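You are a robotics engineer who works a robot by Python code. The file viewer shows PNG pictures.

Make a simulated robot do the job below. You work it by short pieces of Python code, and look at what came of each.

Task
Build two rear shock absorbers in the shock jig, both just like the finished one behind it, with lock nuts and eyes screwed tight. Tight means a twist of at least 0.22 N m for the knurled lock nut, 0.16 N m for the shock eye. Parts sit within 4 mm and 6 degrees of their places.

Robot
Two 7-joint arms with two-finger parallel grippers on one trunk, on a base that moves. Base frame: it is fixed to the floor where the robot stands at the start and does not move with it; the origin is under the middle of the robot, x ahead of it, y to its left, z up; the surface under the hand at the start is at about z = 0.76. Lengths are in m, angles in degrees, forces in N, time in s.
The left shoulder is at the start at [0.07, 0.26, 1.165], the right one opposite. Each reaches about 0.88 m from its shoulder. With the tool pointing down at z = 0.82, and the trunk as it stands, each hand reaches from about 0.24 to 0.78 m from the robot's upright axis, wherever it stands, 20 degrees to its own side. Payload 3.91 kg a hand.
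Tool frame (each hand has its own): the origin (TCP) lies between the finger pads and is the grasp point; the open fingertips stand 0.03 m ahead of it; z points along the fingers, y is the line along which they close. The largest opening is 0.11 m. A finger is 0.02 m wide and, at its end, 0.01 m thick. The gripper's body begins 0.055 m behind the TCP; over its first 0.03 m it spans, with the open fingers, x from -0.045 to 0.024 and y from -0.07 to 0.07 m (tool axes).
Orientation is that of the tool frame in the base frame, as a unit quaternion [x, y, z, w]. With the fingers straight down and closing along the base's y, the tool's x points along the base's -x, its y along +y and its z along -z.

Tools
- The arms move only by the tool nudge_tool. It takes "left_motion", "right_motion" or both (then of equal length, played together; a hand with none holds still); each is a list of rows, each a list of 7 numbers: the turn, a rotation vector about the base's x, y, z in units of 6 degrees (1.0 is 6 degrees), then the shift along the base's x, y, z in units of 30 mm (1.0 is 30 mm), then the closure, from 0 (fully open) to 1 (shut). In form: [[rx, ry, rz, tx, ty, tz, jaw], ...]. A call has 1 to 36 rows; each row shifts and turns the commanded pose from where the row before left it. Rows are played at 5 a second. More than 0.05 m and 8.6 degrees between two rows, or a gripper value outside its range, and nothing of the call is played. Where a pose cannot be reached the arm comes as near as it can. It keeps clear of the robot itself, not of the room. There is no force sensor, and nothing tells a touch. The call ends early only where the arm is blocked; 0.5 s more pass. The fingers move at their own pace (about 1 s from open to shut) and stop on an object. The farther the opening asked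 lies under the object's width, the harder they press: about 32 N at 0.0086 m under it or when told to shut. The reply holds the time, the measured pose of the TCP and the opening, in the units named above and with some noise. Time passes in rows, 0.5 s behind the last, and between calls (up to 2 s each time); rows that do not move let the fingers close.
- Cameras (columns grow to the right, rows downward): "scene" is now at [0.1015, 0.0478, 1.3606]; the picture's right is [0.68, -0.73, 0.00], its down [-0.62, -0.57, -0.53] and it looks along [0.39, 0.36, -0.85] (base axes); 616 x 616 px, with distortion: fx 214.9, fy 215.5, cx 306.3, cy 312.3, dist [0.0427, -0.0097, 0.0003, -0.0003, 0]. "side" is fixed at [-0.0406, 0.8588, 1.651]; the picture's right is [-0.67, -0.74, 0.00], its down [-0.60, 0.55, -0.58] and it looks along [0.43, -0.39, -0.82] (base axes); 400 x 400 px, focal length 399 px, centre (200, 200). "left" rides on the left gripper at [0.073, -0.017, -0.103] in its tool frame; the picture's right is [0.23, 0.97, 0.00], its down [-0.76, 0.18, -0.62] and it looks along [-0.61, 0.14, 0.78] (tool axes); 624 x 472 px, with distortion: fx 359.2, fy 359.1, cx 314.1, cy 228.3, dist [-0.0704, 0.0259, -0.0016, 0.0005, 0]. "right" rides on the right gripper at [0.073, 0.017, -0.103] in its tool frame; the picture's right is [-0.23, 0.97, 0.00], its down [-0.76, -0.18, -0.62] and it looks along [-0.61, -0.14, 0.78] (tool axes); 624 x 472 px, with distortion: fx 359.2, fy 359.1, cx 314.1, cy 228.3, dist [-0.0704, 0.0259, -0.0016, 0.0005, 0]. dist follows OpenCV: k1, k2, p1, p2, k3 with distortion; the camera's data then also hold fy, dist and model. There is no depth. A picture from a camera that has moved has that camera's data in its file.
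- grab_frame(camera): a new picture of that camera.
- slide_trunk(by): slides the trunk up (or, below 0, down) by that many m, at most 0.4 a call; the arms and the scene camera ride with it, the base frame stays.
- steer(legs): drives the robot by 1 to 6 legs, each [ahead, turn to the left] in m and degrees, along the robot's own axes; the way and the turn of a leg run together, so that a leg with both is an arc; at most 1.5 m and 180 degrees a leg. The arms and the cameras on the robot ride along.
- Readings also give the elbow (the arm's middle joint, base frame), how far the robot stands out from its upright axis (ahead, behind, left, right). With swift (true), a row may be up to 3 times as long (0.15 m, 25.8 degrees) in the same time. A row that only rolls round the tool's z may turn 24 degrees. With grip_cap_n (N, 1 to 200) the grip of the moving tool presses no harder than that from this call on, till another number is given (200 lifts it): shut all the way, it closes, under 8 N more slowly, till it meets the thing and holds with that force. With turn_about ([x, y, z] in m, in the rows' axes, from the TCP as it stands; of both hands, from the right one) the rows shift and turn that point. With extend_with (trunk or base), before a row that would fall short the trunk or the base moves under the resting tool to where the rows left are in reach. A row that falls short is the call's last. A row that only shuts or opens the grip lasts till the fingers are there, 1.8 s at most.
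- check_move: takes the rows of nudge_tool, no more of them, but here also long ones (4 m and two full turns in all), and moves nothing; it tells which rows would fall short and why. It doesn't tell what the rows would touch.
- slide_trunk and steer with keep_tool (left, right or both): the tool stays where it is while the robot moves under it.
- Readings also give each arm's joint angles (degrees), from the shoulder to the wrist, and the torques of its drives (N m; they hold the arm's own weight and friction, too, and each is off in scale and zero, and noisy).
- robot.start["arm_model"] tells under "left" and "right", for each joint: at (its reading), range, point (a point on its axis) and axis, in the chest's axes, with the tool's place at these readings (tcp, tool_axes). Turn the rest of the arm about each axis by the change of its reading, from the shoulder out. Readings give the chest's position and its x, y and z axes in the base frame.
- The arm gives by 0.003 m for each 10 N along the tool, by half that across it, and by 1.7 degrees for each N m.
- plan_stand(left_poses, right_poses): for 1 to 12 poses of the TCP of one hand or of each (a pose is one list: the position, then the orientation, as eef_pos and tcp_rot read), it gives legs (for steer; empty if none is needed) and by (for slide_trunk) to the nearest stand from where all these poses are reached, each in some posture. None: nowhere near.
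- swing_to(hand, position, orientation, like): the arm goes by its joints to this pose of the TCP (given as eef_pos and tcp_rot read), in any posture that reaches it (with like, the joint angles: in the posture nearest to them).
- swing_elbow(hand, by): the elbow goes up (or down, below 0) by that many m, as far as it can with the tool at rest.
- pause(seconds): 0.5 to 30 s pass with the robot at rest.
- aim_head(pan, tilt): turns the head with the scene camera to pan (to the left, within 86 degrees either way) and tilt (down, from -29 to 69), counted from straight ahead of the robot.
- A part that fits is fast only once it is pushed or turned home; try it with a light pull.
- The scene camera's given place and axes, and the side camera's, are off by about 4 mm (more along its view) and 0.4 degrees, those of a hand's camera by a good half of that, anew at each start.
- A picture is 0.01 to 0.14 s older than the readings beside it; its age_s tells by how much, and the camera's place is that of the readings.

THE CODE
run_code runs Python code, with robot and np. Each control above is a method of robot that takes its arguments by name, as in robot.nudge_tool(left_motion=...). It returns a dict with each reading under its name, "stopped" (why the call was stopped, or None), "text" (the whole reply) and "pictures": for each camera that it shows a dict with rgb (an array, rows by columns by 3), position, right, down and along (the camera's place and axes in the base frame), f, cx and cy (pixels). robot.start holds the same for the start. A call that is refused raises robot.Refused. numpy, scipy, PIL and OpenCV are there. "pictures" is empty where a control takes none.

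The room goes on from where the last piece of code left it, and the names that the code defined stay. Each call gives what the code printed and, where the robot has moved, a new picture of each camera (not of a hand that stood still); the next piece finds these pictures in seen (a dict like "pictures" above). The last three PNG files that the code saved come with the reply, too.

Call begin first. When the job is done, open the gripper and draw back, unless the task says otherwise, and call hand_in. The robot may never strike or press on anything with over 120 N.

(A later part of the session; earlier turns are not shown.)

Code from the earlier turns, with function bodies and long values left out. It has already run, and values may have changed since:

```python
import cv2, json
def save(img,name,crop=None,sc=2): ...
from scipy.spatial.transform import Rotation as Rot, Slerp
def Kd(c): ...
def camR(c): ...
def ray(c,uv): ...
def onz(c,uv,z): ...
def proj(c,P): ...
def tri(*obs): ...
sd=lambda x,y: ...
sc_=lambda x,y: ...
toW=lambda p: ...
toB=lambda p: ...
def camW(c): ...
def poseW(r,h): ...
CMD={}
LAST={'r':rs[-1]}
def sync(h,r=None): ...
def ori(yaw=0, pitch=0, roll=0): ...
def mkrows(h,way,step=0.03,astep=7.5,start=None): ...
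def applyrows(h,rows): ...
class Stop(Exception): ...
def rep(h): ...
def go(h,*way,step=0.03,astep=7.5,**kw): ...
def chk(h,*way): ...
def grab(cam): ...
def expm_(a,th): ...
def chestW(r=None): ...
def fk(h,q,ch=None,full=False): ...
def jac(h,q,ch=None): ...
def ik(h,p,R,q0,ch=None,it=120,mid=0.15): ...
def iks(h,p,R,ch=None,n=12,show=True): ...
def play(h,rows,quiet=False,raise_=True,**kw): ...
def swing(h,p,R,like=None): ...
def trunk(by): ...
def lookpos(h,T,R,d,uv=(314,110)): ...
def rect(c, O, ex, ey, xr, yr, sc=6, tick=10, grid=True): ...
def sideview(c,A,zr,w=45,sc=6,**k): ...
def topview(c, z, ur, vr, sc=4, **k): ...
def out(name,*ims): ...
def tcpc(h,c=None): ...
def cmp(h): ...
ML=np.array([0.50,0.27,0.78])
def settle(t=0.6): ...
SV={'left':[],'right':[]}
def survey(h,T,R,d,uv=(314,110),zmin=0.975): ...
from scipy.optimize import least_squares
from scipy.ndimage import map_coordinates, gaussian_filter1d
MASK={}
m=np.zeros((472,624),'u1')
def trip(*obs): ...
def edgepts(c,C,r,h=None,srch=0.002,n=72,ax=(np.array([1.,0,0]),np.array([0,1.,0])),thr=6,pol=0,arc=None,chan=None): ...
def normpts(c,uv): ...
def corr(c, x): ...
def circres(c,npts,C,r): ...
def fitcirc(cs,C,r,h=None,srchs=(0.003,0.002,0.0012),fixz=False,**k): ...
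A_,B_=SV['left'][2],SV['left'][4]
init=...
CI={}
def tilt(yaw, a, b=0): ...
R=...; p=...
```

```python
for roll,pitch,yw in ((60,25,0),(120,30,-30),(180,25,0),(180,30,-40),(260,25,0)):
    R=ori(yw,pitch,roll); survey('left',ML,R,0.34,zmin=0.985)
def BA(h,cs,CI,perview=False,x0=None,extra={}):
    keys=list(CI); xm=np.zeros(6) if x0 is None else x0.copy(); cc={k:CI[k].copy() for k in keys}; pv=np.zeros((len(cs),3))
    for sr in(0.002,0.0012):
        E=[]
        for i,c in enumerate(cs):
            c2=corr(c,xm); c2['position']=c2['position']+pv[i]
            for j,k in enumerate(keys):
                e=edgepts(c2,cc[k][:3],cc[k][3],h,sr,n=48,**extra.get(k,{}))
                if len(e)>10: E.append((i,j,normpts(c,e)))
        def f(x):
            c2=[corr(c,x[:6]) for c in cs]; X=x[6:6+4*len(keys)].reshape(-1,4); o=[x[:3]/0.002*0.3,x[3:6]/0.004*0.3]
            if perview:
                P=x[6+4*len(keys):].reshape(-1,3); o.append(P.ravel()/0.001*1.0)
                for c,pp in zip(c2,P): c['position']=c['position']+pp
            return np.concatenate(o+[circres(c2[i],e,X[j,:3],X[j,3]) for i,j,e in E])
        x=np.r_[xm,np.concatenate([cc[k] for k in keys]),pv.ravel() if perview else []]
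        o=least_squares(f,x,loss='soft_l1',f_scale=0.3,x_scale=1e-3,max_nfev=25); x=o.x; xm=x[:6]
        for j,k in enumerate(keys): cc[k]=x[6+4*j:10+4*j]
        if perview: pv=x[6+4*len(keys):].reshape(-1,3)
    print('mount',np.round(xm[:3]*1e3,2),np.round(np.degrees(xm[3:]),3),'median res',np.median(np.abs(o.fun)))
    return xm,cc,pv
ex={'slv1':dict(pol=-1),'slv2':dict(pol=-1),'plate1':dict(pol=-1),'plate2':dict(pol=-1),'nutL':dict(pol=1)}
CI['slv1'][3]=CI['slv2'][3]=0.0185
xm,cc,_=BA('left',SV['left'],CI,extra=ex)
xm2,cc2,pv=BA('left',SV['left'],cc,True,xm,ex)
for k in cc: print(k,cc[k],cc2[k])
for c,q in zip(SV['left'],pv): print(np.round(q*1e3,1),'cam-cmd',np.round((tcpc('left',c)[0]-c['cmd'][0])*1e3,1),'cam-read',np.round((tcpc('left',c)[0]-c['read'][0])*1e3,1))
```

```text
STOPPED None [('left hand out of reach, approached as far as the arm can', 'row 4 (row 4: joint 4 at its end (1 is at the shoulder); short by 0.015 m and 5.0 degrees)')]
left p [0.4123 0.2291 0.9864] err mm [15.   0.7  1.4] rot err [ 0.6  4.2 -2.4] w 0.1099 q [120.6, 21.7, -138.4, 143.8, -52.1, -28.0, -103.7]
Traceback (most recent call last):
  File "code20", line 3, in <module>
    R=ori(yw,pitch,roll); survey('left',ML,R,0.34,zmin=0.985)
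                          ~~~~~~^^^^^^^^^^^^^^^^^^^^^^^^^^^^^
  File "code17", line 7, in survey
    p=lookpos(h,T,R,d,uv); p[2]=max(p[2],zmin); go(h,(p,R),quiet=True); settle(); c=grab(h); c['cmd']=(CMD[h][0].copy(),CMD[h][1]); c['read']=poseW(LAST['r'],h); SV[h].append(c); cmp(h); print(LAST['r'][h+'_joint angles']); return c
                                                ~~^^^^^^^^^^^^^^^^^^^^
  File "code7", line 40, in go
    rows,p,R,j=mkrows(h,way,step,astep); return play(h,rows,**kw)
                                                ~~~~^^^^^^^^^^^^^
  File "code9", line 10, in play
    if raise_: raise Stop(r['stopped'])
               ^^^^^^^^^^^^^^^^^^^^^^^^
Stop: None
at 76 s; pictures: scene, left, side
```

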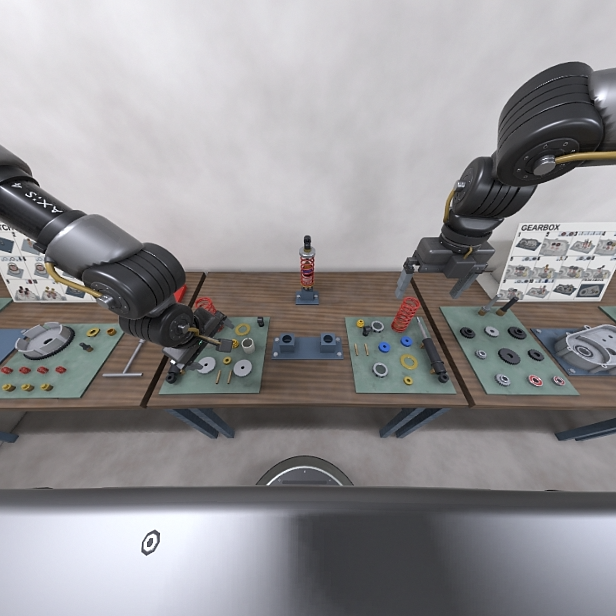

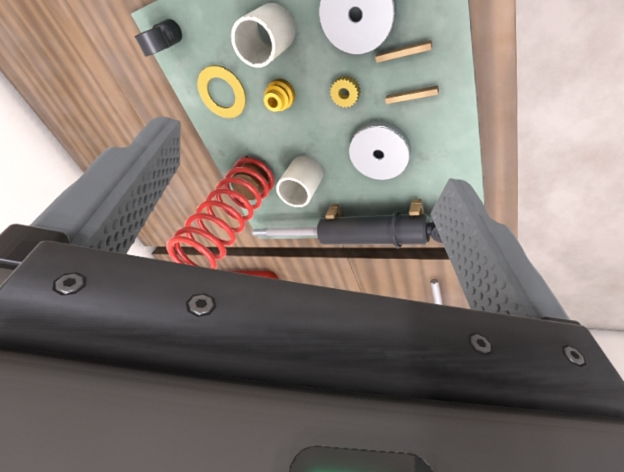

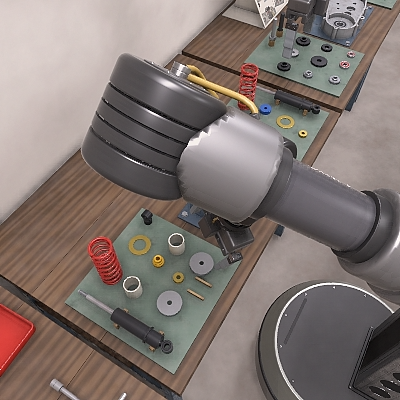

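```python
def keep(h):
    settle(); c=grab(h); c['cmd']=(CMD[h][0].copy(),CMD[h][1]); c['read']=poseW(LAST['r'],h); SV[h].append(c); return c
keep('left')
for roll,pitch,yw in ((180,25,0),(200,25,-50),(260,20,0)):
    R=ori(yw,pitch,roll); survey('left',ML+[0.02,0,0],R,0.34,zmin=0.985)
def BA(h,cs,CI,perview=False,x0=None,extra={}):
    keys=list(CI); xm=np.zeros(6) if x0 is None else x0.copy(); cc={k:CI[k].copy() for k in keys}; pv=np.zeros((len(cs),3))
    for sr in(0.002,0.0012):
        E=[]
        for i,c in enumerate(cs):
            c2=corr(c,xm); c2['position']=c2['position']+pv[i]
            for j,k in enumerate(keys):
                e=edgepts(c2,cc[k][:3],cc[k][3],h,sr,n=48,**extra.get(k,{}))
                if len(e)>10: E.append((i,j,normpts(c,e)))
        def f(x):
            c2=[corr(c,x[:6]) for c in cs]; X=x[6:6+4*len(keys)].reshape(-1,4); o=[x[:3]/0.002*0.3,x[3:6]/0.004*0.3]
            if perview:
                P=x[6+4*len(keys):].reshape(-1,3); o.append(P.ravel()/0.001*1.0)
                for c,pp in zip(c2,P): c['position']=c['position']+pp
            return np.concatenate(o+[circres(c2[i],e,X[j,:3],X[j,3]) for i,j,e in E])
        x=np.r_[xm,np.concatenate([cc[k] for k in keys]),pv.ravel() if perview else []]
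        o=least_squares(f,x,loss='soft_l1',f_scale=0.3,x_scale=1e-3,max_nfev=25); x=o.x; xm=x[:6]
        for j,k in enumerate(keys): cc[k]=x[6+4*j:10+4*j]
        if perview: pv=x[6+4*len(keys):].reshape(-1,3)
    print('mount',np.round(xm[:3]*1e3,2),np.round(np.degrees(xm[3:]),3),'median res',np.median(np.abs(o.fun)))
    return xm,cc,pv
ex={'slv1':dict(pol=-1),'slv2':dict(pol=-1),'plate1':dict(pol=-1),'plate2':dict(pol=-1),'nutL':dict(pol=1)}
CI['slv1'][3]=CI['slv2'][3]=0.0185
xm,cc,_=BA('left',SV['left'],CI,extra=ex)
xm2,cc2,pv=BA('left',SV['left'],cc,True,xm,ex)
for k in cc: print(k,cc[k],cc2[k])
for c,q in zip(SV['left'],pv): print(np.round(q*1e3,1),'cam-cmd',np.round((tcpc('left',c)[0]-c['cmd'][0])*1e3,1),'cam-read',np.round((tcpc('left',c)[0]-c['read'][0])*1e3,1))
```

```text
cam-cmd [ 0.1  1.7 -0.8] [-0.16 -0.21 -0.32] read-cmd [ 0.3  2.1 -0.7] [-0.2  -0.07 -0.05] chest [-0.0987, 0.2505, 1.2406]
[114.2, 40.8, -126.5, 136.1, -62.7, -26.4, -0.8]
cam-cmd [-0.8  0.8 -2.4] [-0.31 -0.25 -0.12] read-cmd [-0.   3.  -1.6] [-0.22 -0.23 -0.14] chest [-0.0979, 0.2517, 1.2411]
[110.3, 61.6, -121.8, 118.2, -48.1, -0.1, -65.1]
cam-cmd [ 0.9  2.6 -0.1] [ 0.28 -0.36 -0.14] read-cmd [-0.7  2.2  0.9] [ 0.31 -0.25 -0.21] chest [-0.099, 0.2502, 1.2385]
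[112.6, 49.0, -123.3, 137.1, -66.6, -21.5, 73.4]
mount [-1.71 -2.13 13.13] [ 0.188  0.319 -0.547] median res 0.27549554697249223
mount [ -0.16 -68.41 263.65] [ 0.021 -0.006 -0.003] median res 0.006793048731153608
plate1 [0.4618 0.3218 0.7819 0.0276] [0.4991 0.272  0.8296 0.0012]
plate2 [0.452  0.205  0.7818 0.0277] [0.4986 0.2671 0.8296 0.0012]
slv1 [0.5468 0.3377 0.8105 0.0184] [0.5027 0.2727 0.8308 0.0008]
slv2 [0.5244 0.1985 0.8106 0.0184] [0.5017 0.2667 0.8308 0.0008]
nutL [0.4789 0.2614 0.7792 0.0047] [0.4998 0.2694 0.8295 0.0002]
bumpL [0.5404 0.2519 0.7923 0.0088] [0.5024 0.269  0.8301 0.0002]
washLo [0.6055 0.238  0.773  0.0265] [0.5052 0.2684 0.8293 0.0011]
washLi [0.6057 0.238  0.7726 0.016 ] [0.5052 0.2684 0.8293 0.0007]
[1.5 0.5 1.4] cam-cmd [-0.2  0.2  0.1] cam-read [0.5 0.  0.2]
[-1.3  1.2  0.8] cam-cmd [ 2.6 -0.8  0.9] cam-read [ 2.3 -0.4 -0.5]
[ 1.8  0.4 -0.6] cam-cmd [-0.5 -0.8  2.4] cam-read [ 0.4  0.1 -0.1]
[0.  0.3 1. ] cam-cmd [ 1.5 -1.2  0.5] cam-read [ 0.4 -0.6 -0. ]
[-0.7 -0.1  1.6] cam-cmd [ 1. -1.  0.] cam-read [ 2.   0.5 -1.3]
[-0.1 -1.8  1.5] cam-cmd [0.1 0.9 0. ] cam-read [ 0.3 -0.6 -0.4]
[ 17.7   4.  -10.9] cam-cmd [ 1.8 -0.5 -1.5] cam-read [ 1.5 -0.1 -1.2]
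[ 2.6 -1.9 -2.4] cam-cmd [ 0.1  1.7 -0.8] cam-read [-0.1 -0.4 -0.1]
[ -5.3 -18.   -0.8] cam-cmd [-0.8  0.8 -2.4] cam-read [-0.7 -2.3 -0.8]
[-0.5 -5.9 -6.8] cam-cmd [ 0.9  2.6 -0.1] cam-read [ 1.6  0.4 -1. ]
at 88 s; pictures: scene, left, side
```

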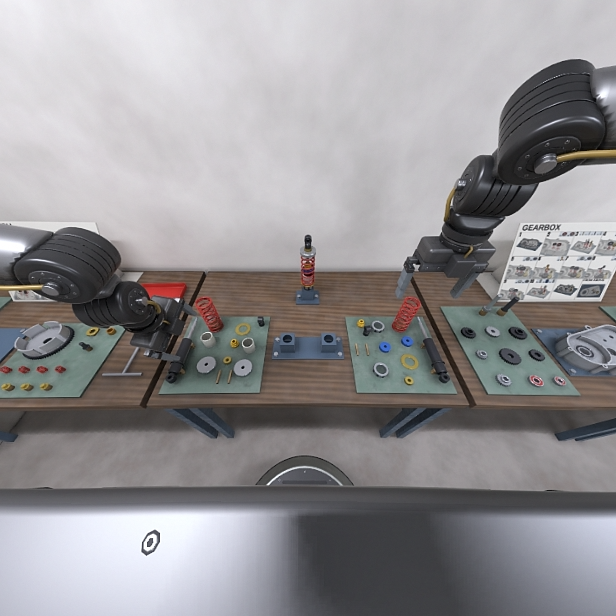

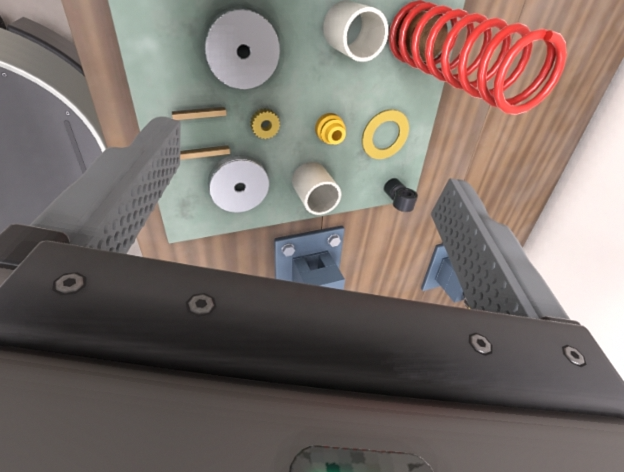

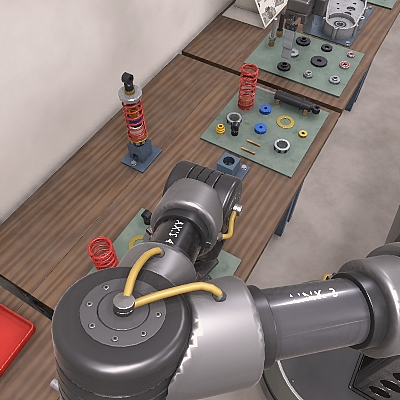

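```python
def circres(c,npts,C,r):
    v=npts@camR(c).T; o=c['position']; t=((C[2]-o[2])/v[:,2]); P=o+v*t[:,None]
    D=P[:,:2]-C[:2]; rr=np.linalg.norm(D,axis=1); n=np.c_[D/rr[:,None],np.zeros(len(D))]
    R=camR(c); g=n-np.outer((n*v).sum(1)/v[:,2],[0,0,1.])   # d rr / d v = t*g
    gn=np.linalg.norm(g@R[:,:2],axis=1)*np.abs(t)
    return (rr-r)/gn*c['f']
xm,cc,_=BA('left',SV['left'],CI,extra=ex)
xm2,cc2,pv=BA('left',SV['left'],cc,True,xm,ex)
for k in cc: print(k,cc[k],cc2[k])
for c,q in zip(SV['left'],pv): print(np.round(q*1e3,1),'cam-cmd',np.round((tcpc('left',c)[0]-c['cmd'][0])*1e3,1),'cam-read',np.round((tcpc('left',c)[0]-c['read'][0])*1e3,1))
```

```text
mount [-1.89 -1.35 10.88] [ 0.214  0.361 -0.576] median res 0.31984524884024557
mount [-0.76 -0.62  4.73] [ 0.041 -0.033  0.003] median res 0.11300707783629828
plate1 [0.4614 0.3222 0.7816 0.0279] [0.4612 0.3239 0.7812 0.0284]
plate2 [0.4517 0.2044 0.7815 0.028 ] [0.4498 0.2039 0.781  0.0285]
slv1 [0.547  0.3383 0.8104 0.0186] [0.5489 0.3393 0.8103 0.019 ]
slv2 [0.5246 0.1979 0.8106 0.0186] [0.5242 0.1961 0.8102 0.019 ]
nutL [0.4787 0.2614 0.7789 0.0048] [0.4781 0.2616 0.7782 0.0049]
bumpL [0.5408 0.2518 0.7922 0.0089] [0.5414 0.251  0.7917 0.0091]
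washLo [0.6065 0.2378 0.7725 0.0268] [0.6079 0.236  0.772  0.0272]
washLi [0.6068 0.2377 0.772  0.0161] [0.6078 0.236  0.772  0.0164]
[ 0.5 -0.  -0.5] cam-cmd [-0.2  0.2  0.1] cam-read [0.5 0.  0.2]
[-1.5 -0.1 -0.1] cam-cmd [ 2.6 -0.8  0.9] cam-read [ 2.3 -0.4 -0.5]
[ 0.2  0.1 -0.5] cam-cmd [-0.5 -0.8  2.4] cam-read [ 0.4  0.1 -0.1]
[-0.1  0.8  0.1] cam-cmd [ 1.5 -1.2  0.5] cam-read [ 0.4 -0.6 -0. ]
[-0.7  0.6  0.3] cam-cmd [ 1. -1.  0.] cam-read [ 2.   0.5 -1.3]
[-0.  -0.2 -0.1] cam-cmd [0.1 0.9 0. ] cam-read [ 0.3 -0.6 -0.4]
[-0.3 -0.3  0.5] cam-cmd [ 1.8 -0.5 -1.5] cam-read [ 1.5 -0.1 -1.2]
[ 0.2 -0.4  0.3] cam-cmd [ 0.1  1.7 -0.8] cam-read [-0.1 -0.4 -0.1]
[0.3 0.6 0.2] cam-cmd [-0.8  0.8 -2.4] cam-read [-0.7 -2.3 -0.8]
[ 0.1 -0.2 -0.3] cam-cmd [ 0.9  2.6 -0.1] cam-read [ 1.6  0.4 -1. ]
at 88 s; pictures: none, as the robot has not moved
```

```python
def fuse(h,c):
    # average of the camera's and the reading's position noise
    d=dict(c); d['position']=c['position']+0.5*(c['read'][0]-tcpc(h,c)[0]); return d
survey('left',ML+[0.03,0,0],ori(180),0.40,(314,60))
survey('left',ML+[0.03,0,0],ori(130),0.50,(314,60))
survey('left',ML+[0.0,0,0],ori(90),0.45,(314,60))
survey('left',[0.49,0.25,0.78],ori(90),0.27,(314,110),zmin=0.94)
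for p_,yw in (([0.475,0.25,0.875],90),([0.475,0.26,0.865],150),([0.475,0.25,0.865],230)):
    go('left',(p_,ori(yw)),quiet=True); keep('left'); cmp('left')
cs=[fuse('left',c) for c in SV['left']]
xm2,cc2,pv=BA('left',cs,cc2,True,xm2,ex)
for k in cc: print(k,cc2[k])
print(np.round(pv*1e3,1).T)
```

```text
cam-cmd [ 0.3  0.2 -0.1] [-0.15 -0.3  -0.19] read-cmd [ 0.2 -0.4 -0. ] [-0.03 -0.23 -0.17] chest [-0.0987, 0.252, 1.2406]
[118.5, 31.7, -121.2, 99.0, -71.0, 21.1, -25.4]
cam-cmd [0.3 1.  0.5] [-0.36 -0.1  -0.13] read-cmd [-0.2  0.8  0.1] [-0.38 -0.16 -0.09] chest [-0.0986, 0.252, 1.2404]
[130.8, 23.0, -127.2, 90.7, -70.4, 36.8, -77.8]
cam-cmd [0.1 2.  1. ] [-0.11  0.3  -0.18] read-cmd [-0.1  1.2  0.5] [-0.11  0.34 -0.02] chest [-0.0986, 0.2521, 1.2408]
[129.0, 28.9, -124.6, 108.6, -66.3, 27.7, -104.6]
cam-cmd [-1.4  0.3 -2.1] [-0.04  0.31 -0.11] read-cmd [-1.9  0.9 -2. ] [-0.04  0.25 -0.02] chest [-0.0988, 0.2518, 1.2392]
[106.5, 28.7, -125.2, 110.4, -59.8, 4.8, -101.3]
cam-cmd [ 0.3  0.9 -2.9] [ 0.02  0.24 -0.08] read-cmd [-1.2  1.4 -2.4] [-0.04  0.25 -0.02] chest [-0.0991, 0.251, 1.2462]
cam-cmd [ 1.5  0.7 -1.8] [-0.37 -0.18 -0.24] read-cmd [-0.4  1.2 -1.4] [-0.3  -0.12 -0.18] chest [-0.0974, 0.251, 1.2424]
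cam-cmd [-0.2  0.7  0.1] [ 0.01 -0.25 -0.16] read-cmd [-0.5  1.5  0.6] [ 0.1  -0.33 -0.11] chest [-0.0997, 0.2511, 1.2509]
mount [-0.53  0.82  0.85] [ 0.085 -0.048  0.02 ] median res 0.12484377118527998
plate1 [0.4602 0.3246 0.7802 0.0289]
plate2 [0.4485 0.2025 0.7801 0.0289]
slv1 [0.5493 0.3402 0.8099 0.0193]
slv2 [0.5242 0.1946 0.8097 0.0193]
nutL [0.4773 0.2612 0.7771 0.005 ]
bumpL [0.5417 0.2504 0.7909 0.0092]
washLo [0.6092 0.2351 0.7709 0.0277]
washLi [0.6092 0.2351 0.7708 0.0166]
[[ 0.1 -0.7  0.3  0.1  0.2 -0.3 -0.3 -0.2 -0.   0.2 -0.2 -0.2  0.1 -0.2  0.1  0.3  0.6]
 [ 0.  -0.2  0.1  0.2  0.3 -1.2 -1.  -0.6 -0.3  0.1  0.5 -0.7  0.6  0.1  0.4  0.3 -0.4]
 [-0.2 -0.1 -0.2  0.3 -0.1 -0.   0.4  0.6  0.2 -0.5 -0.6  0.8 -0.  -0.2  0.4  0.3 -0.5]]
at 105 s; pictures: scene, left, side
```

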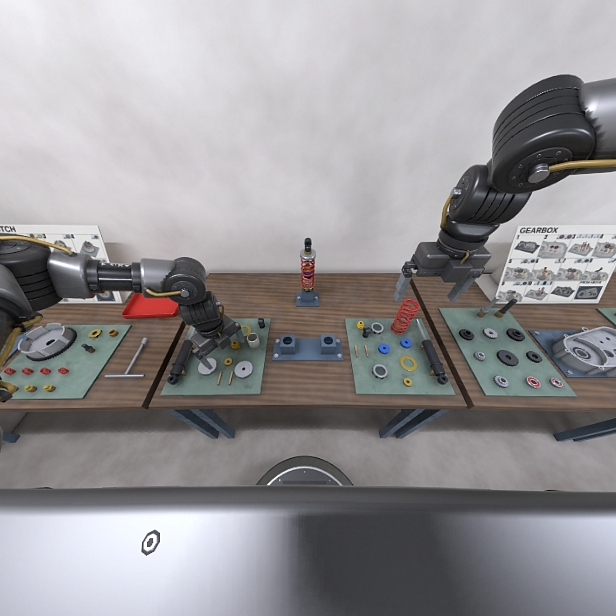

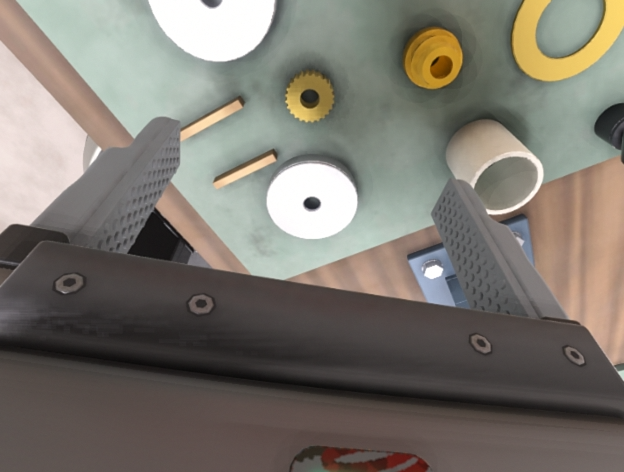

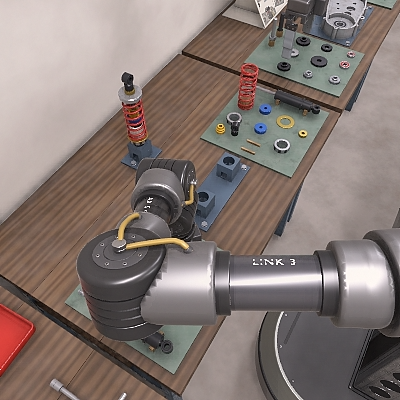

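```python
XM={'left':xm2.copy(),'right':np.zeros(6)}; PL=dict(cc2)
def shot(h,wait=0.5):
    if wait: settle(wait)
    c=grab(h); c['read']=poseW(LAST['r'],h); c['cmd']=(CMD[h][0].copy(),CMD[h][1]); pc,Rc=tcpc(h,c)
    d=corr(fuse(h,c),XM[h]); d['tcp']=(0.5*(pc+c['read'][0]),Rc); d['h']=h; d['w']=LAST['r'][h+'_grip_width']; return d
go('left',([0.475,0.22,0.97],ori(180)),quiet=True)
J=[]
for T,R in (([0.527,0.062,0.825],tilt(90,18)),([0.527,-0.076,0.825],tilt(90,18)),([0.527,-0.0,0.825],tilt(135,0)),([0.527,-0.0,0.825],tilt(50,0))):
    p=lookpos('left',T,R,0.19,(314,110)); p[2]=max(p[2],0.89); go('left',(p,R)); J.append(shot('left')); print(J[-1]['position'])
out('a.png',topview(J[0],0.825,(485,570),(20,105),6),topview(J[1],0.825,(485,570),(-118,-33),6))
out('b.png',topview(J[2],0.825,(470,590),(-130,130),4))
out('c.png',topview(J[3],0.825,(470,590),(-130,130),4))
```

```text
left p [0.5268 0.0927 0.8922] err mm [ 1.8 -0.6 -1.6] rot err [-0.5 -0.  -0.4] w 0.1099 q [92.4, 20.9, -117.2, 95.9, -45.7, 4.6, -105.0]
[0.5442 0.0577 1.0131]
left p [ 0.5245 -0.0429  0.8926] err mm [-0.5  1.8 -1.2] rot err [-0.4  0.2 -0.3] w 0.1099 q [90.0, 1.9, -113.6, 82.3, -48.4, 5.8, -97.3]
[ 0.5422 -0.0799  1.0128]
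left p [0.5196 0.0053 0.899 ] err mm [ 0.   0.7 -1.1] rot err [-0.5  0.1 -0.2] w 0.1099 q [91.2, -2.0, -111.0, 79.8, -69.0, 4.9, -52.2]
[ 0.5819 -0.0333  1.0024]
left p [0.5294 0.0083 0.9001] err mm [-1.5  0.5 -0. ] rot err [ 0.   0.3 -0.1] w 0.1099 q [98.8, -6.0, -126.0, 80.6, -54.6, 14.5, -131.3]
[ 0.4973 -0.058   1.0025]
at 118 s; pictures: scene, left, side, a.png, b.png, c.png
```

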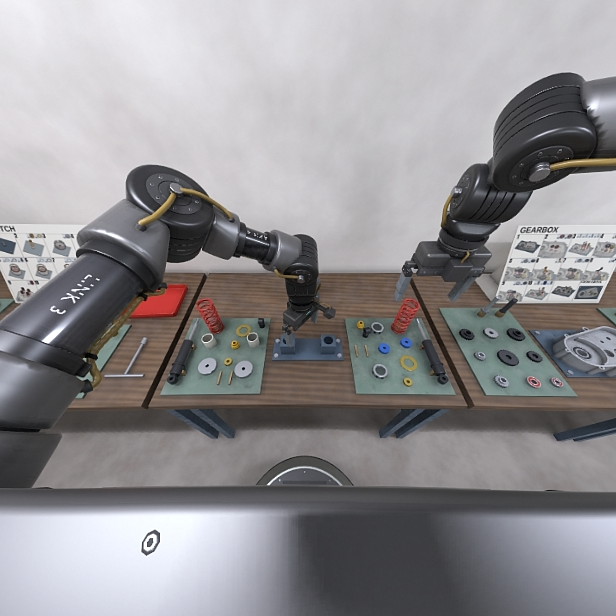

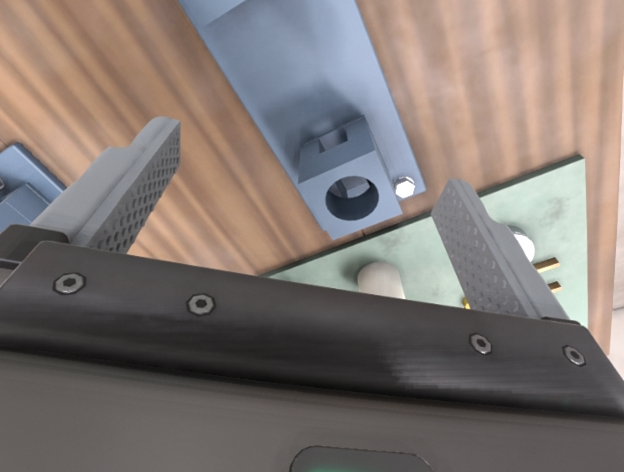

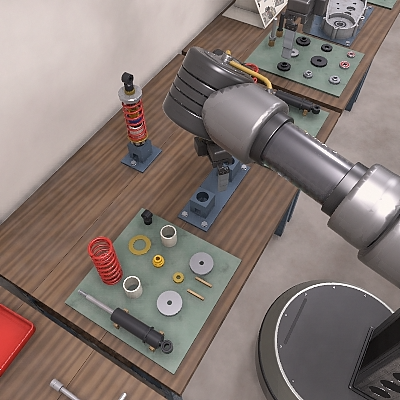

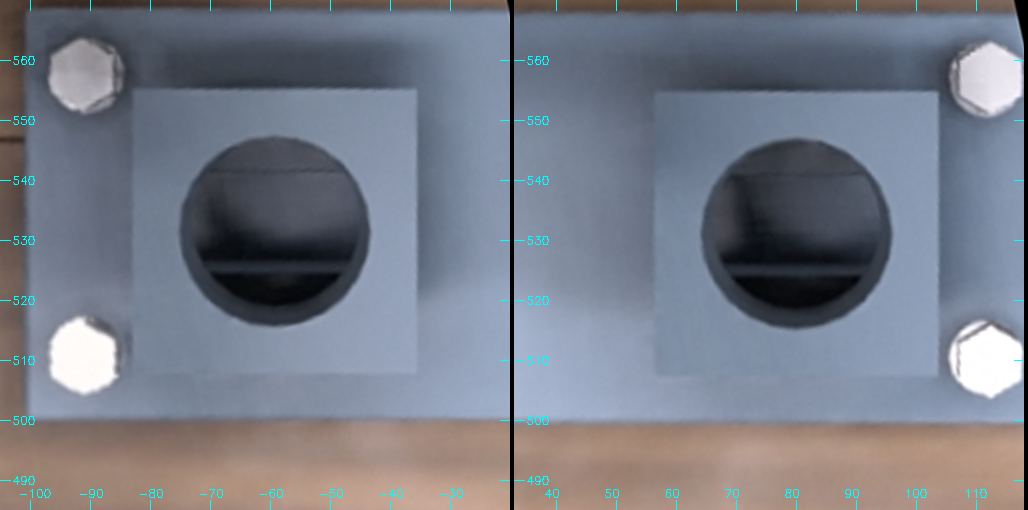

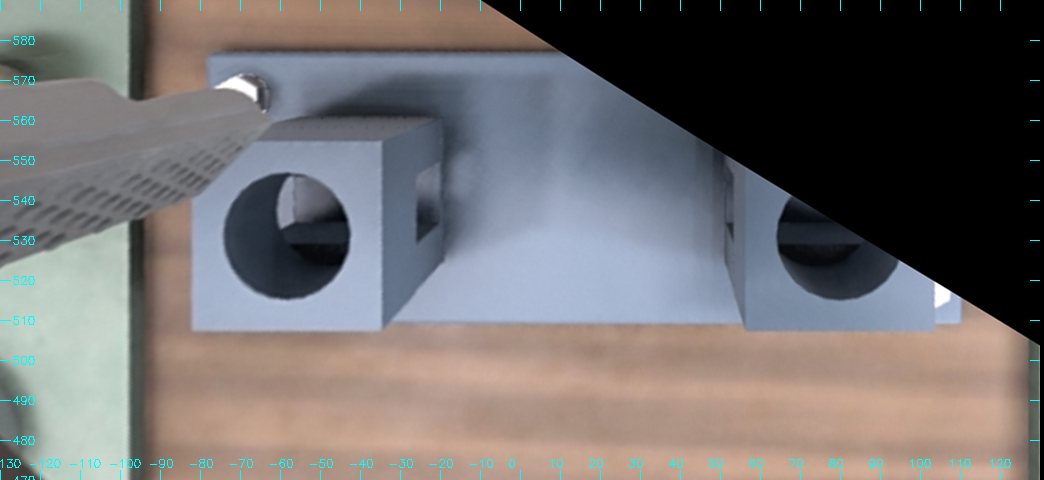

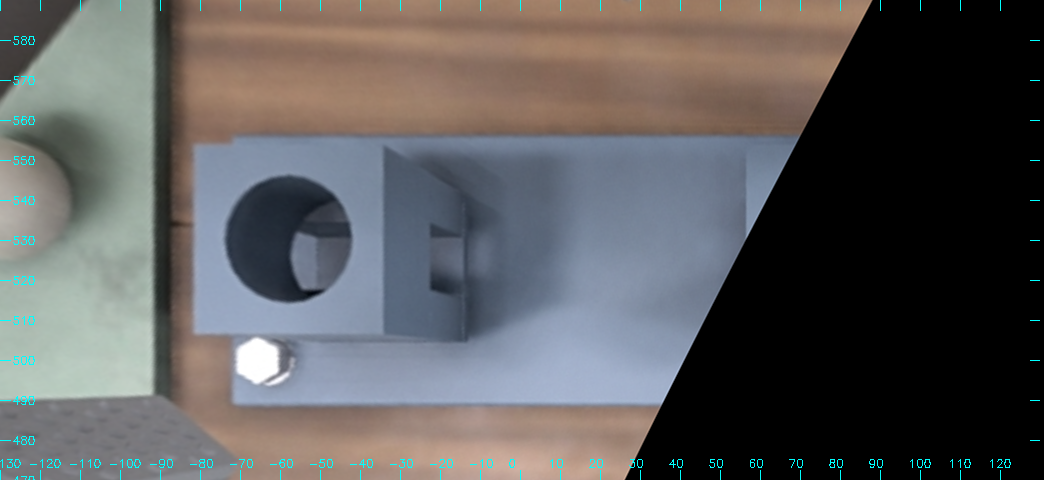

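```python
for k,C in(('jigL',[0.531,0.059,0.825]),('jigR',[0.531,-0.080,0.825])):
    x,md,n=fitcirc(J,C,0.0158,'left',pol=1); PL[k]=x; print(k,x,md,n)
go('left',([0.50,0.10,1.0],ori(90)),([0.50,0.30,1.05],ori(150)),quiet=True)
MR=np.array([0.52,-0.26,0.78])
for yaw in (90,135,180,225,270,315):
    survey('right',MR,ori(yaw),0.33)
out('a.png',topview(SV['right'][2],0.778,(350,690),(-460,-120),3))
out('b.png',topview(SV['right'][4],0.778,(350,690),(-460,-120),3))
out('c.png',topview(SV['right'][5],0.778,(350,690),(-460,-120),3))
```

```text
jigL [0.5308 0.0593 0.8231 0.016 ] 0.3061225456770746 217
jigR [ 0.5311 -0.08    0.8252  0.0159] 0.1551597832742999 111
cam-cmd [ 1.8 -0.1 -0.5] [-0.03  0.01 -0.22] read-cmd [ 0.5 -1.5 -0.4] [-0.07  0.09 -0.34] chest [-0.0985, 0.2514, 1.243]
[109.9, 37.7, -121.6, 105.8, -67.5, 10.0, 65.6]
cam-cmd [-0.3 -0.   1.3] [ 0.08 -0.12 -0.07] read-cmd [-0.5 -0.5  0.5] [ 0.04 -0.16  0.02] chest [-0.0987, 0.2523, 1.2449]
[110.9, 33.5, -125.8, 99.3, -63.8, 13.2, 18.1]
cam-cmd [-0.3 -0.3  1.8] [-0.09  0.12 -0.1 ] read-cmd [-0.7 -1.4  0.4] [-0.1   0.13 -0.05] chest [-0.0987, 0.2524, 1.2449]
[110.3, 28.7, -126.4, 94.9, -62.4, 15.5, -26.0]
cam-cmd [ 0.1 -1.3 -1.2] [-0.17  0.09  0.14] read-cmd [-0.3  0.3 -0.2] [-0.11 -0.03 -0.  ] chest [-0.0986, 0.2516, 1.2424]
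[110.4, 25.5, -125.7, 96.3, -61.8, 15.4, -66.7]
cam-cmd [1.7 2.2 2.1] [-0.22  0.08  0.03] read-cmd [0.4 0.1 1.4] [-0.23  0.12 -0.02] chest [-0.0987, 0.2516, 1.2421]
[111.9, 24.7, -125.9, 102.5, -60.5, 13.8, -105.3]
cam-cmd [ 1.1 -0.5  1.5] [-0.06 -0.17  0.06] read-cmd [-1.2 -0.8  0.8] [ 0.14 -0.22  0.02] chest [-0.0987, 0.2516, 1.2425]
[112.9, 27.4, -126.3, 110.3, -59.7, 10.6, -146.3]
at 136 s; pictures: scene, right, left, side, a.png, b.png, c.png
```

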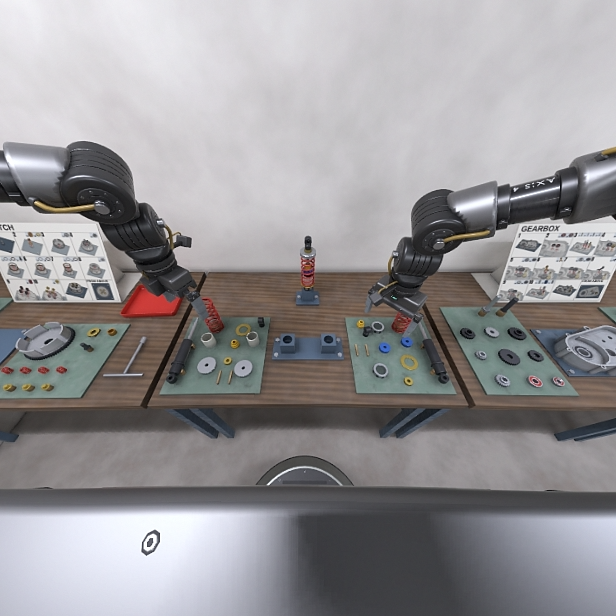

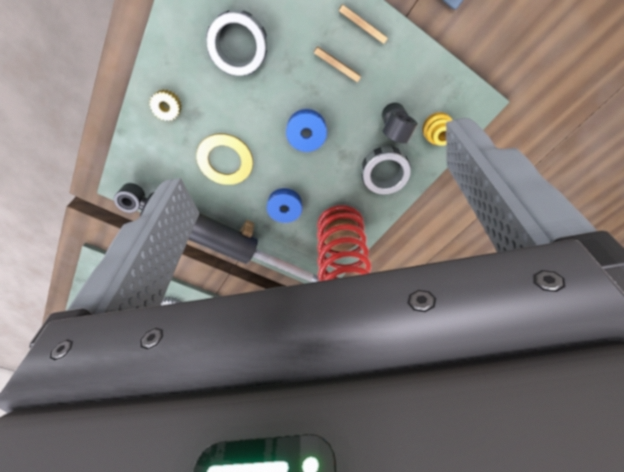

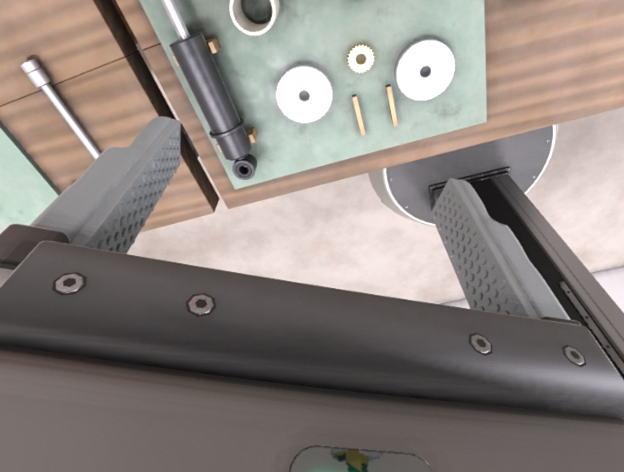

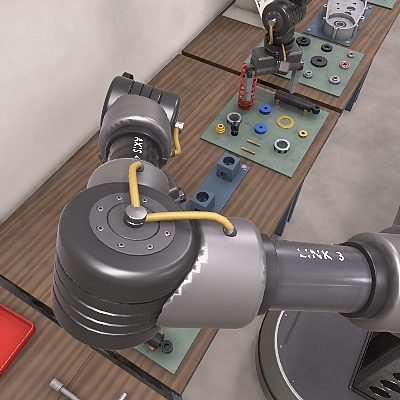

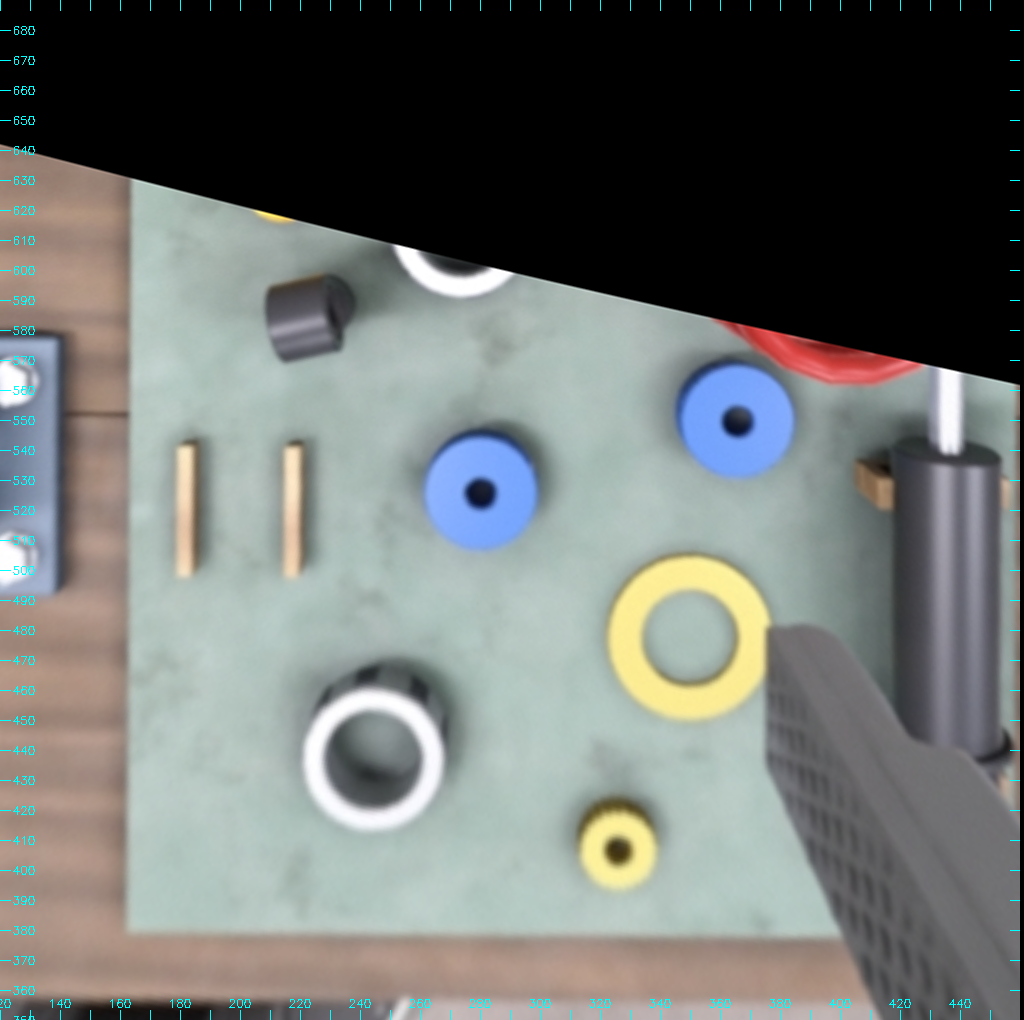

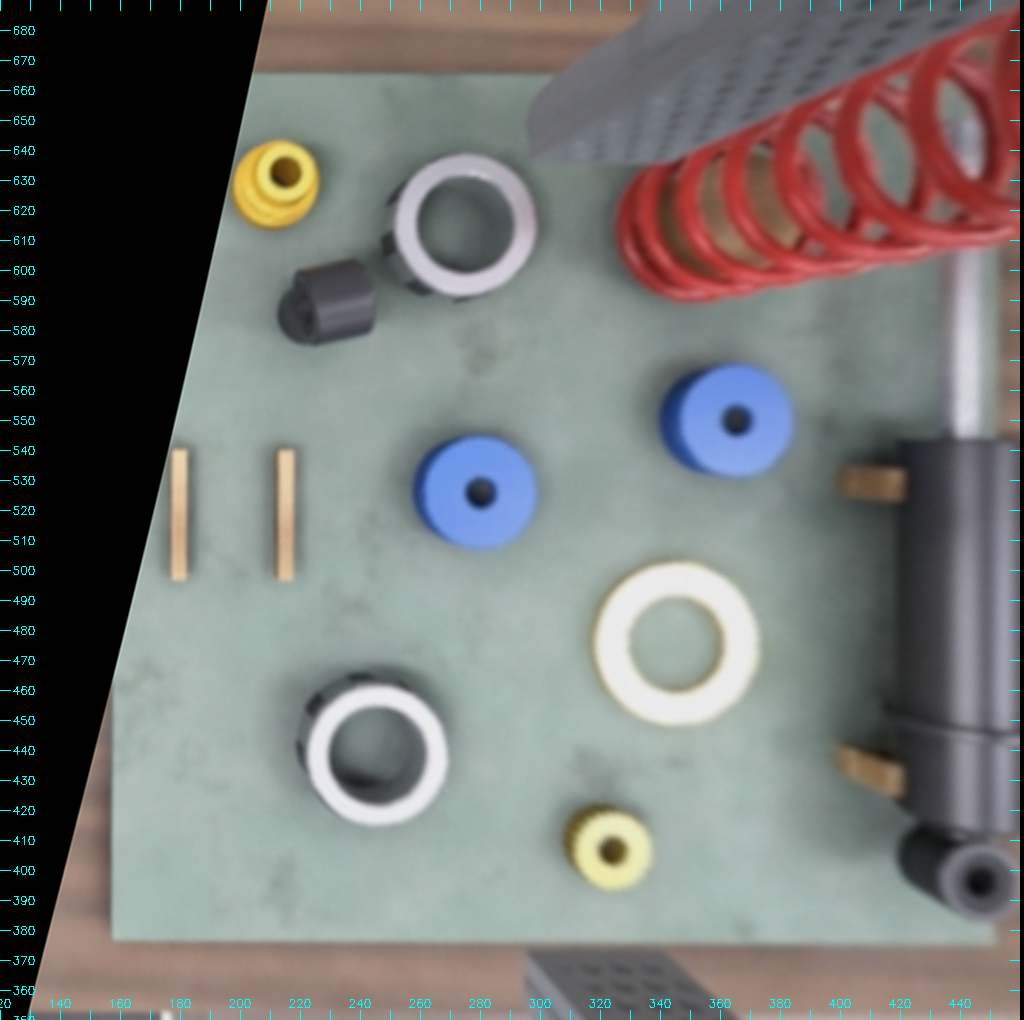

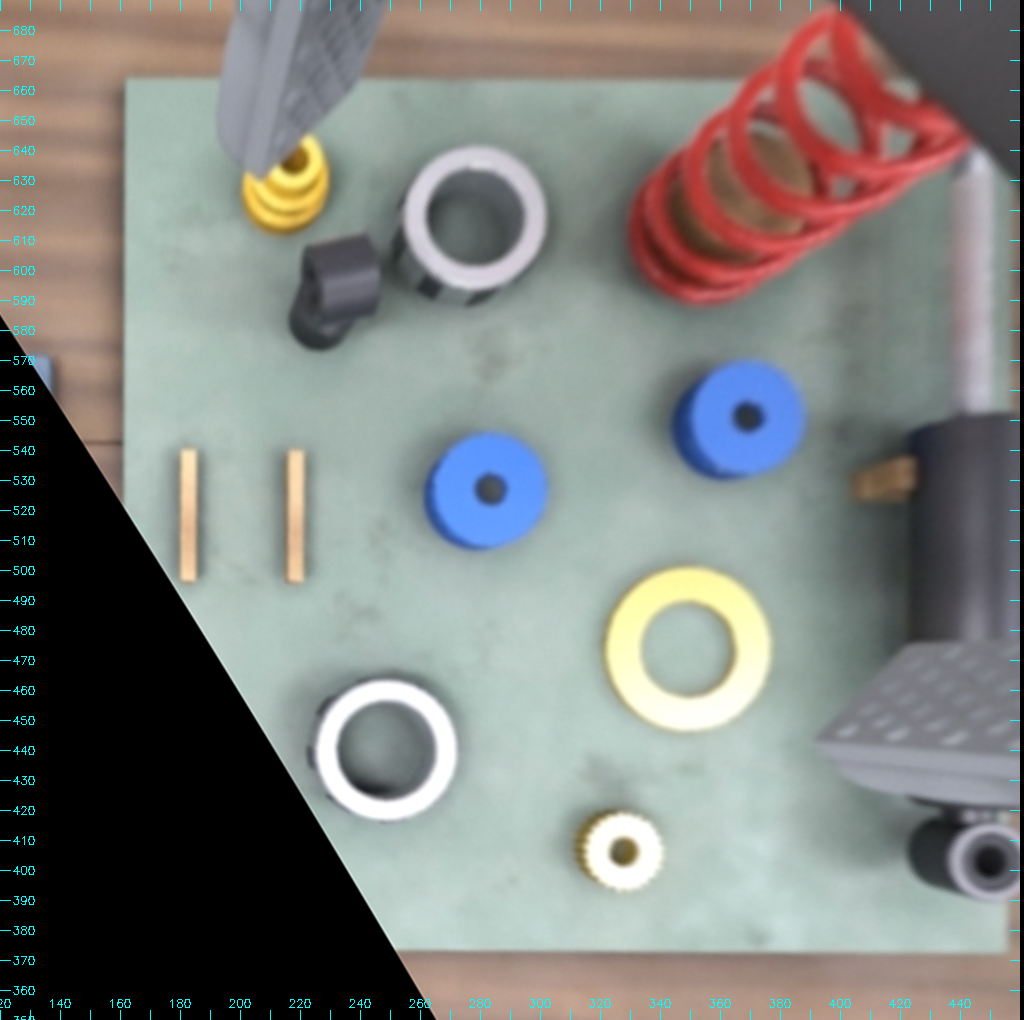

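```python
survey('right',MR,ori(270),0.45,(314,60))
survey('right',MR,ori(230),0.50,(314,60))
survey('right',MR,ori(0,25,180),0.34,zmin=0.985)
survey('right',MR,ori(50,25,160),0.34,zmin=0.985)
survey('right',MR,ori(0,20,100),0.34,zmin=0.985)
survey('right',[0.49,-0.27,0.78],ori(130),0.27,zmin=0.95)
for p_,yw in (([0.48,-0.28,0.865],130),([0.48,-0.28,0.865],200),([0.485,-0.28,0.875],270)):
    go('right',(p_,ori(yw)),quiet=True); keep('right'); cmp('right')
A_,B_=SV['right'][2],SV['right'][4]
init={'blue1':((525.5,280),(526,280),0.0185),'blue2':((549.5,366),(550,365),0.0185),'col1':((437,244),(438.5,245.5),0.023),'washRo':((477.5,350),(475.5,346),0.0275),'washRi':((477.5,350),(475.5,346),0.0166),'nutR':((406.5,326),(406.5,324),0.005),'col2':((614,273.5),(615,275.5),0.023)}
CR={}; exR={'blue1':dict(chan=[-1,0,1],pol=-1),'blue2':dict(chan=[-1,0,1],pol=-1),'col1':dict(pol=-1),'col2':dict(pol=-1),'nutR':dict(pol=1),'bumpR':dict(pol=1),'blue1h':dict(pol=1),'blue2h':dict(pol=1)}
csR=[fuse('right',c) for c in SV['right']]
init['blue1h']=init['blue1'][:2]+(0.005,); init['blue2h']=init['blue2'][:2]+(0.005,); del init['blue1'],init['blue2']
for k,(a,b,rad) in init.items():
    P,e=trip((A_,[a[0]/1e3,-a[1]/1e3,0.778]),(B_,[b[0]/1e3,-b[1]/1e3,0.778])); x,md,n=fitcirc(csR,P,rad,'right',**exR.get(k,{})); CR[k]=x; print(k,P,e,x,md,n)
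P=onz(B_,proj(B_,[0.6325,-0.215,0.778])[0],0.789); x,md,n=fitcirc(csR,P,0.005,'right',pol=1); CR['bumpR']=x; print(x,md,n)
xr,cr,pv=BA('right',csR,CR,True,None,exR)
xr,cr,pv=BA('right',csR,cr,True,xr,exR)
for k in cr: print(k,cr[k])
print(np.round(pv*1e3,1).T)
```

```text
cam-cmd [-0.3  1.2 -0.9] [ 0.18 -0.09  0.07] read-cmd [-3.  -0.6 -0.7] [ 0.23 -0.12 -0.02] chest [-0.0985, 0.2518, 1.2442]
[124.1, 27.6, -119.5, 103.1, -70.9, 26.2, -108.2]
cam-cmd [ 2.2 -0.8  0.6] [ 0.28  0.08 -0.1 ] read-cmd [ 0.7 -0.4  0.3] [ 0.33  0.1  -0.26] chest [-0.0985, 0.2519, 1.2442]
[129.6, 23.1, -124.8, 92.3, -71.3, 35.4, -76.4]
cam-cmd [ 0.4 -0.9  1.7] [-0.08  0.04  0.03] read-cmd [ 0.  -1.   1.8] [-0.05  0.03 -0.14] chest [-0.0988, 0.252, 1.2456]
[112.7, 39.3, -125.1, 135.1, -63.5, -26.3, -0.2]
cam-cmd [ 0.7 -0.8  1.2] [ 0.09 -0.13  0.13] read-cmd [ 0.2 -2.9  1.4] [ 0.16 -0.09  0.03] chest [-0.0992, 0.2511, 1.2452]
[110.1, 59.6, -122.3, 117.7, -47.3, -0.2, -64.5]
cam-cmd [ 1.  -0.7 -0.1] [0.12 0.19 0.09] read-cmd [ 0.6 -1.5 -1.6] [0.21 0.32 0.  ] chest [-0.0985, 0.2512, 1.2436]
[112.4, 46.7, -124.7, 135.7, -64.2, -21.4, 73.1]
cam-cmd [ 1.9  0.5 -1.4] [ 0.15  0.03 -0.11] read-cmd [ 0.9 -0.  -0.6] [ 0.   -0.   -0.09] chest [-0.099, 0.2515, 1.245]
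[106.8, 35.9, -125.1, 108.0, -62.2, 5.5, 28.9]
cam-cmd [ 0.6 -2.2  0.7] [ 0.16  0.04 -0.16] read-cmd [-0.1 -2.4 -0.4] [ 0.   -0.   -0.09] chest [-0.0992, 0.252, 1.2506]
cam-cmd [ 2.3 -0.4 -0.2] [-0.13  0.32 -0.2 ] read-cmd [ 0.6 -1.2  0.5] [-0.12  0.23 -0.23] chest [-0.0984, 0.2509, 1.2439]
cam-cmd [ 0.9 -1.  -0.6] [-0.26 -0.04 -0.02] read-cmd [-0.5 -0.8  0. ] [-0.18 -0.14 -0.02] chest [-0.0981, 0.2518, 1.2466]
col1 [ 0.4396 -0.2444  0.7818] [0.0002, 0.0002] [ 0.4409 -0.2458  0.7834  0.0229] 0.3400025212950606 1075
washRo [ 0.4734 -0.3517  0.7693] [0.0001, 0.0001] [ 0.4744 -0.3516  0.7711  0.0274] 0.2839452799469281 856
washRi [ 0.4734 -0.3517  0.7693] [0.0001, 0.0001] [ 0.4744 -0.3516  0.7709  0.0165] 0.29030810551267994 857
nutR [ 0.4046 -0.3262  0.7747] [0.0004, 0.0004] [ 0.4068 -0.3265  0.7773  0.0046] 0.2480010891833492 963
col2 [ 0.6142 -0.2737  0.7822] [0.0001, 0.0001] [ 0.6146 -0.275   0.7831  0.0228] 0.49003489871740724 737
blue1h [ 0.5259 -0.2799  0.7785] [0.0002, 0.0002] [ 0.5268 -0.2807  0.7805  0.005 ] 0.35172084620495303 1073
blue2h [ 0.5496 -0.366   0.777 ] [0.0004, 0.0004] [ 0.5502 -0.3653  0.7807  0.0049] 0.252570107466105 664
[ 0.6307 -0.2143  0.7891  0.0049] 0.3078795901024246 422
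mount [ 1.09  1.13 -0.25] [ 0.122  0.132 -0.393] median res 0.07312864741495151
mount [ 1.    1.37 -0.48] [ 0.156  0.169 -0.411] median res 0.0712104548235083
col1 [ 0.4405 -0.247   0.784   0.0229]
washRo [ 0.4748 -0.3527  0.7714  0.0276]
washRi [ 0.4747 -0.3527  0.7712  0.0166]
nutR [ 0.4068 -0.3281  0.7775  0.0048]
col2 [ 0.6147 -0.2745  0.7836  0.023 ]
blue1h [ 0.5266 -0.2813  0.7811  0.0051]
blue2h [ 0.551  -0.3659  0.7809  0.0051]
bumpR [ 0.6296 -0.2139  0.7903  0.005 ]
[[ 0.6 -0.1  0.1  0.2 -0.1  0.3 -0.3 -0.3  0.2 -0.8 -0.4  0.2  0.  -0.2  0.3]
 [ 0.  -0.5  0.5 -0.1 -0.9  0.2  0.3 -0.6  0.2  0.4  0.4 -0.5 -0.2 -0.6  1. ]
 [ 0.1  0.  -0.4  0.9  0.2 -0.9 -0.   0.  -0.4  0.1  0.2  0.2  0.1 -0.4 -0. ]]
at 159 s; pictures: scene, right, side
```

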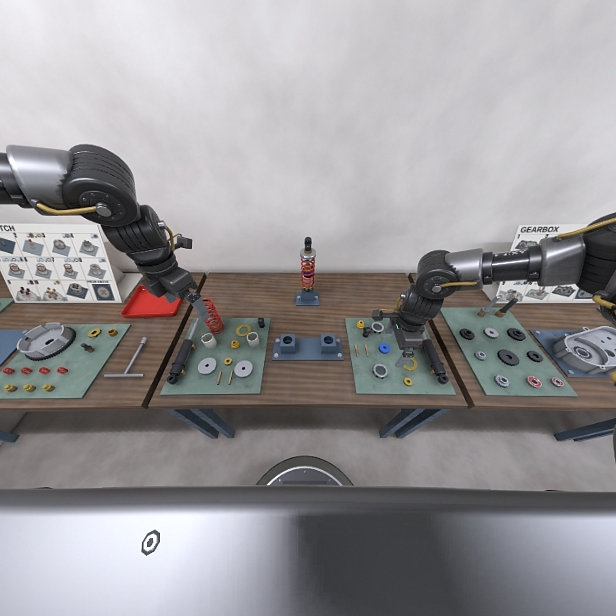

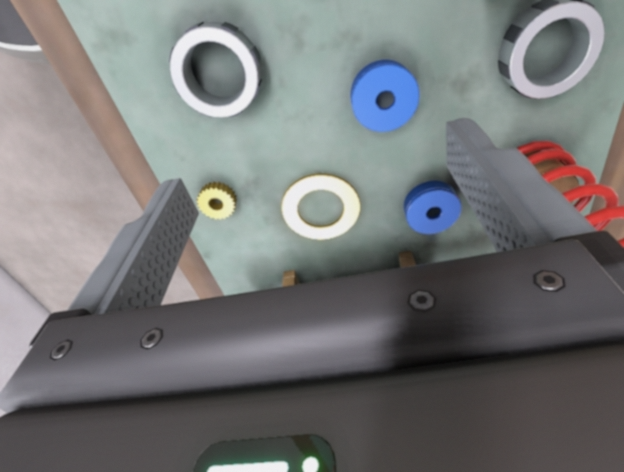

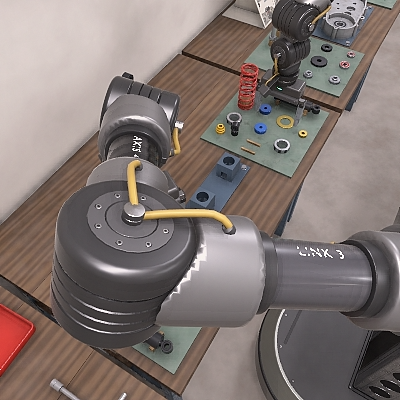

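```python
XM['right']=xr.copy(); PL.update(cr)
def getview(h,i): return corr(fuse(h,SV[h][i]),XM[h])
c=getview('right',-1); c2=getview('right',-3)
out('a.png',sideview(c,PL['col2'],(750,810),40,8),sideview(c,PL['blue2h'],(750,810),30,8))
go('right',([0.48,-0.30,0.97],ori(270)),quiet=True)
D={}
go('right',([0.50,-0.40,0.955],ori(270))); D['r1']=shot('right')
go('right',([0.47,-0.45,0.93],ori(270))); D['r2']=shot('right')
out('b.png',topview(D['r1'],0.80,(380,680),(-470,-390),4),topview(D['r2'],0.80,(380,680),(-470,-390),4))
print(D['r1']['position'],D['r2']['position'])
```

```text
right p [ 0.4998 -0.4012  0.9524] err mm [-0.2 -1.2 -2.6] rot err [-0.2 -0.1 -0. ] w 0.1102 q [108.0, 49.8, -125.0, 102.4, -67.1, 6.6, -129.9]
right p [ 0.4692 -0.4504  0.9277] err mm [-0.8 -0.4 -2.3] rot err [-0.1 -0.1 -0. ] w 0.1102 q [105.7, 57.5, -126.1, 103.2, -66.1, 2.9, -136.7]
[ 0.5173 -0.3286  1.0566] [ 0.4877 -0.3775  1.0313]
at 164 s; pictures: scene, right, side, a.png, b.png
```

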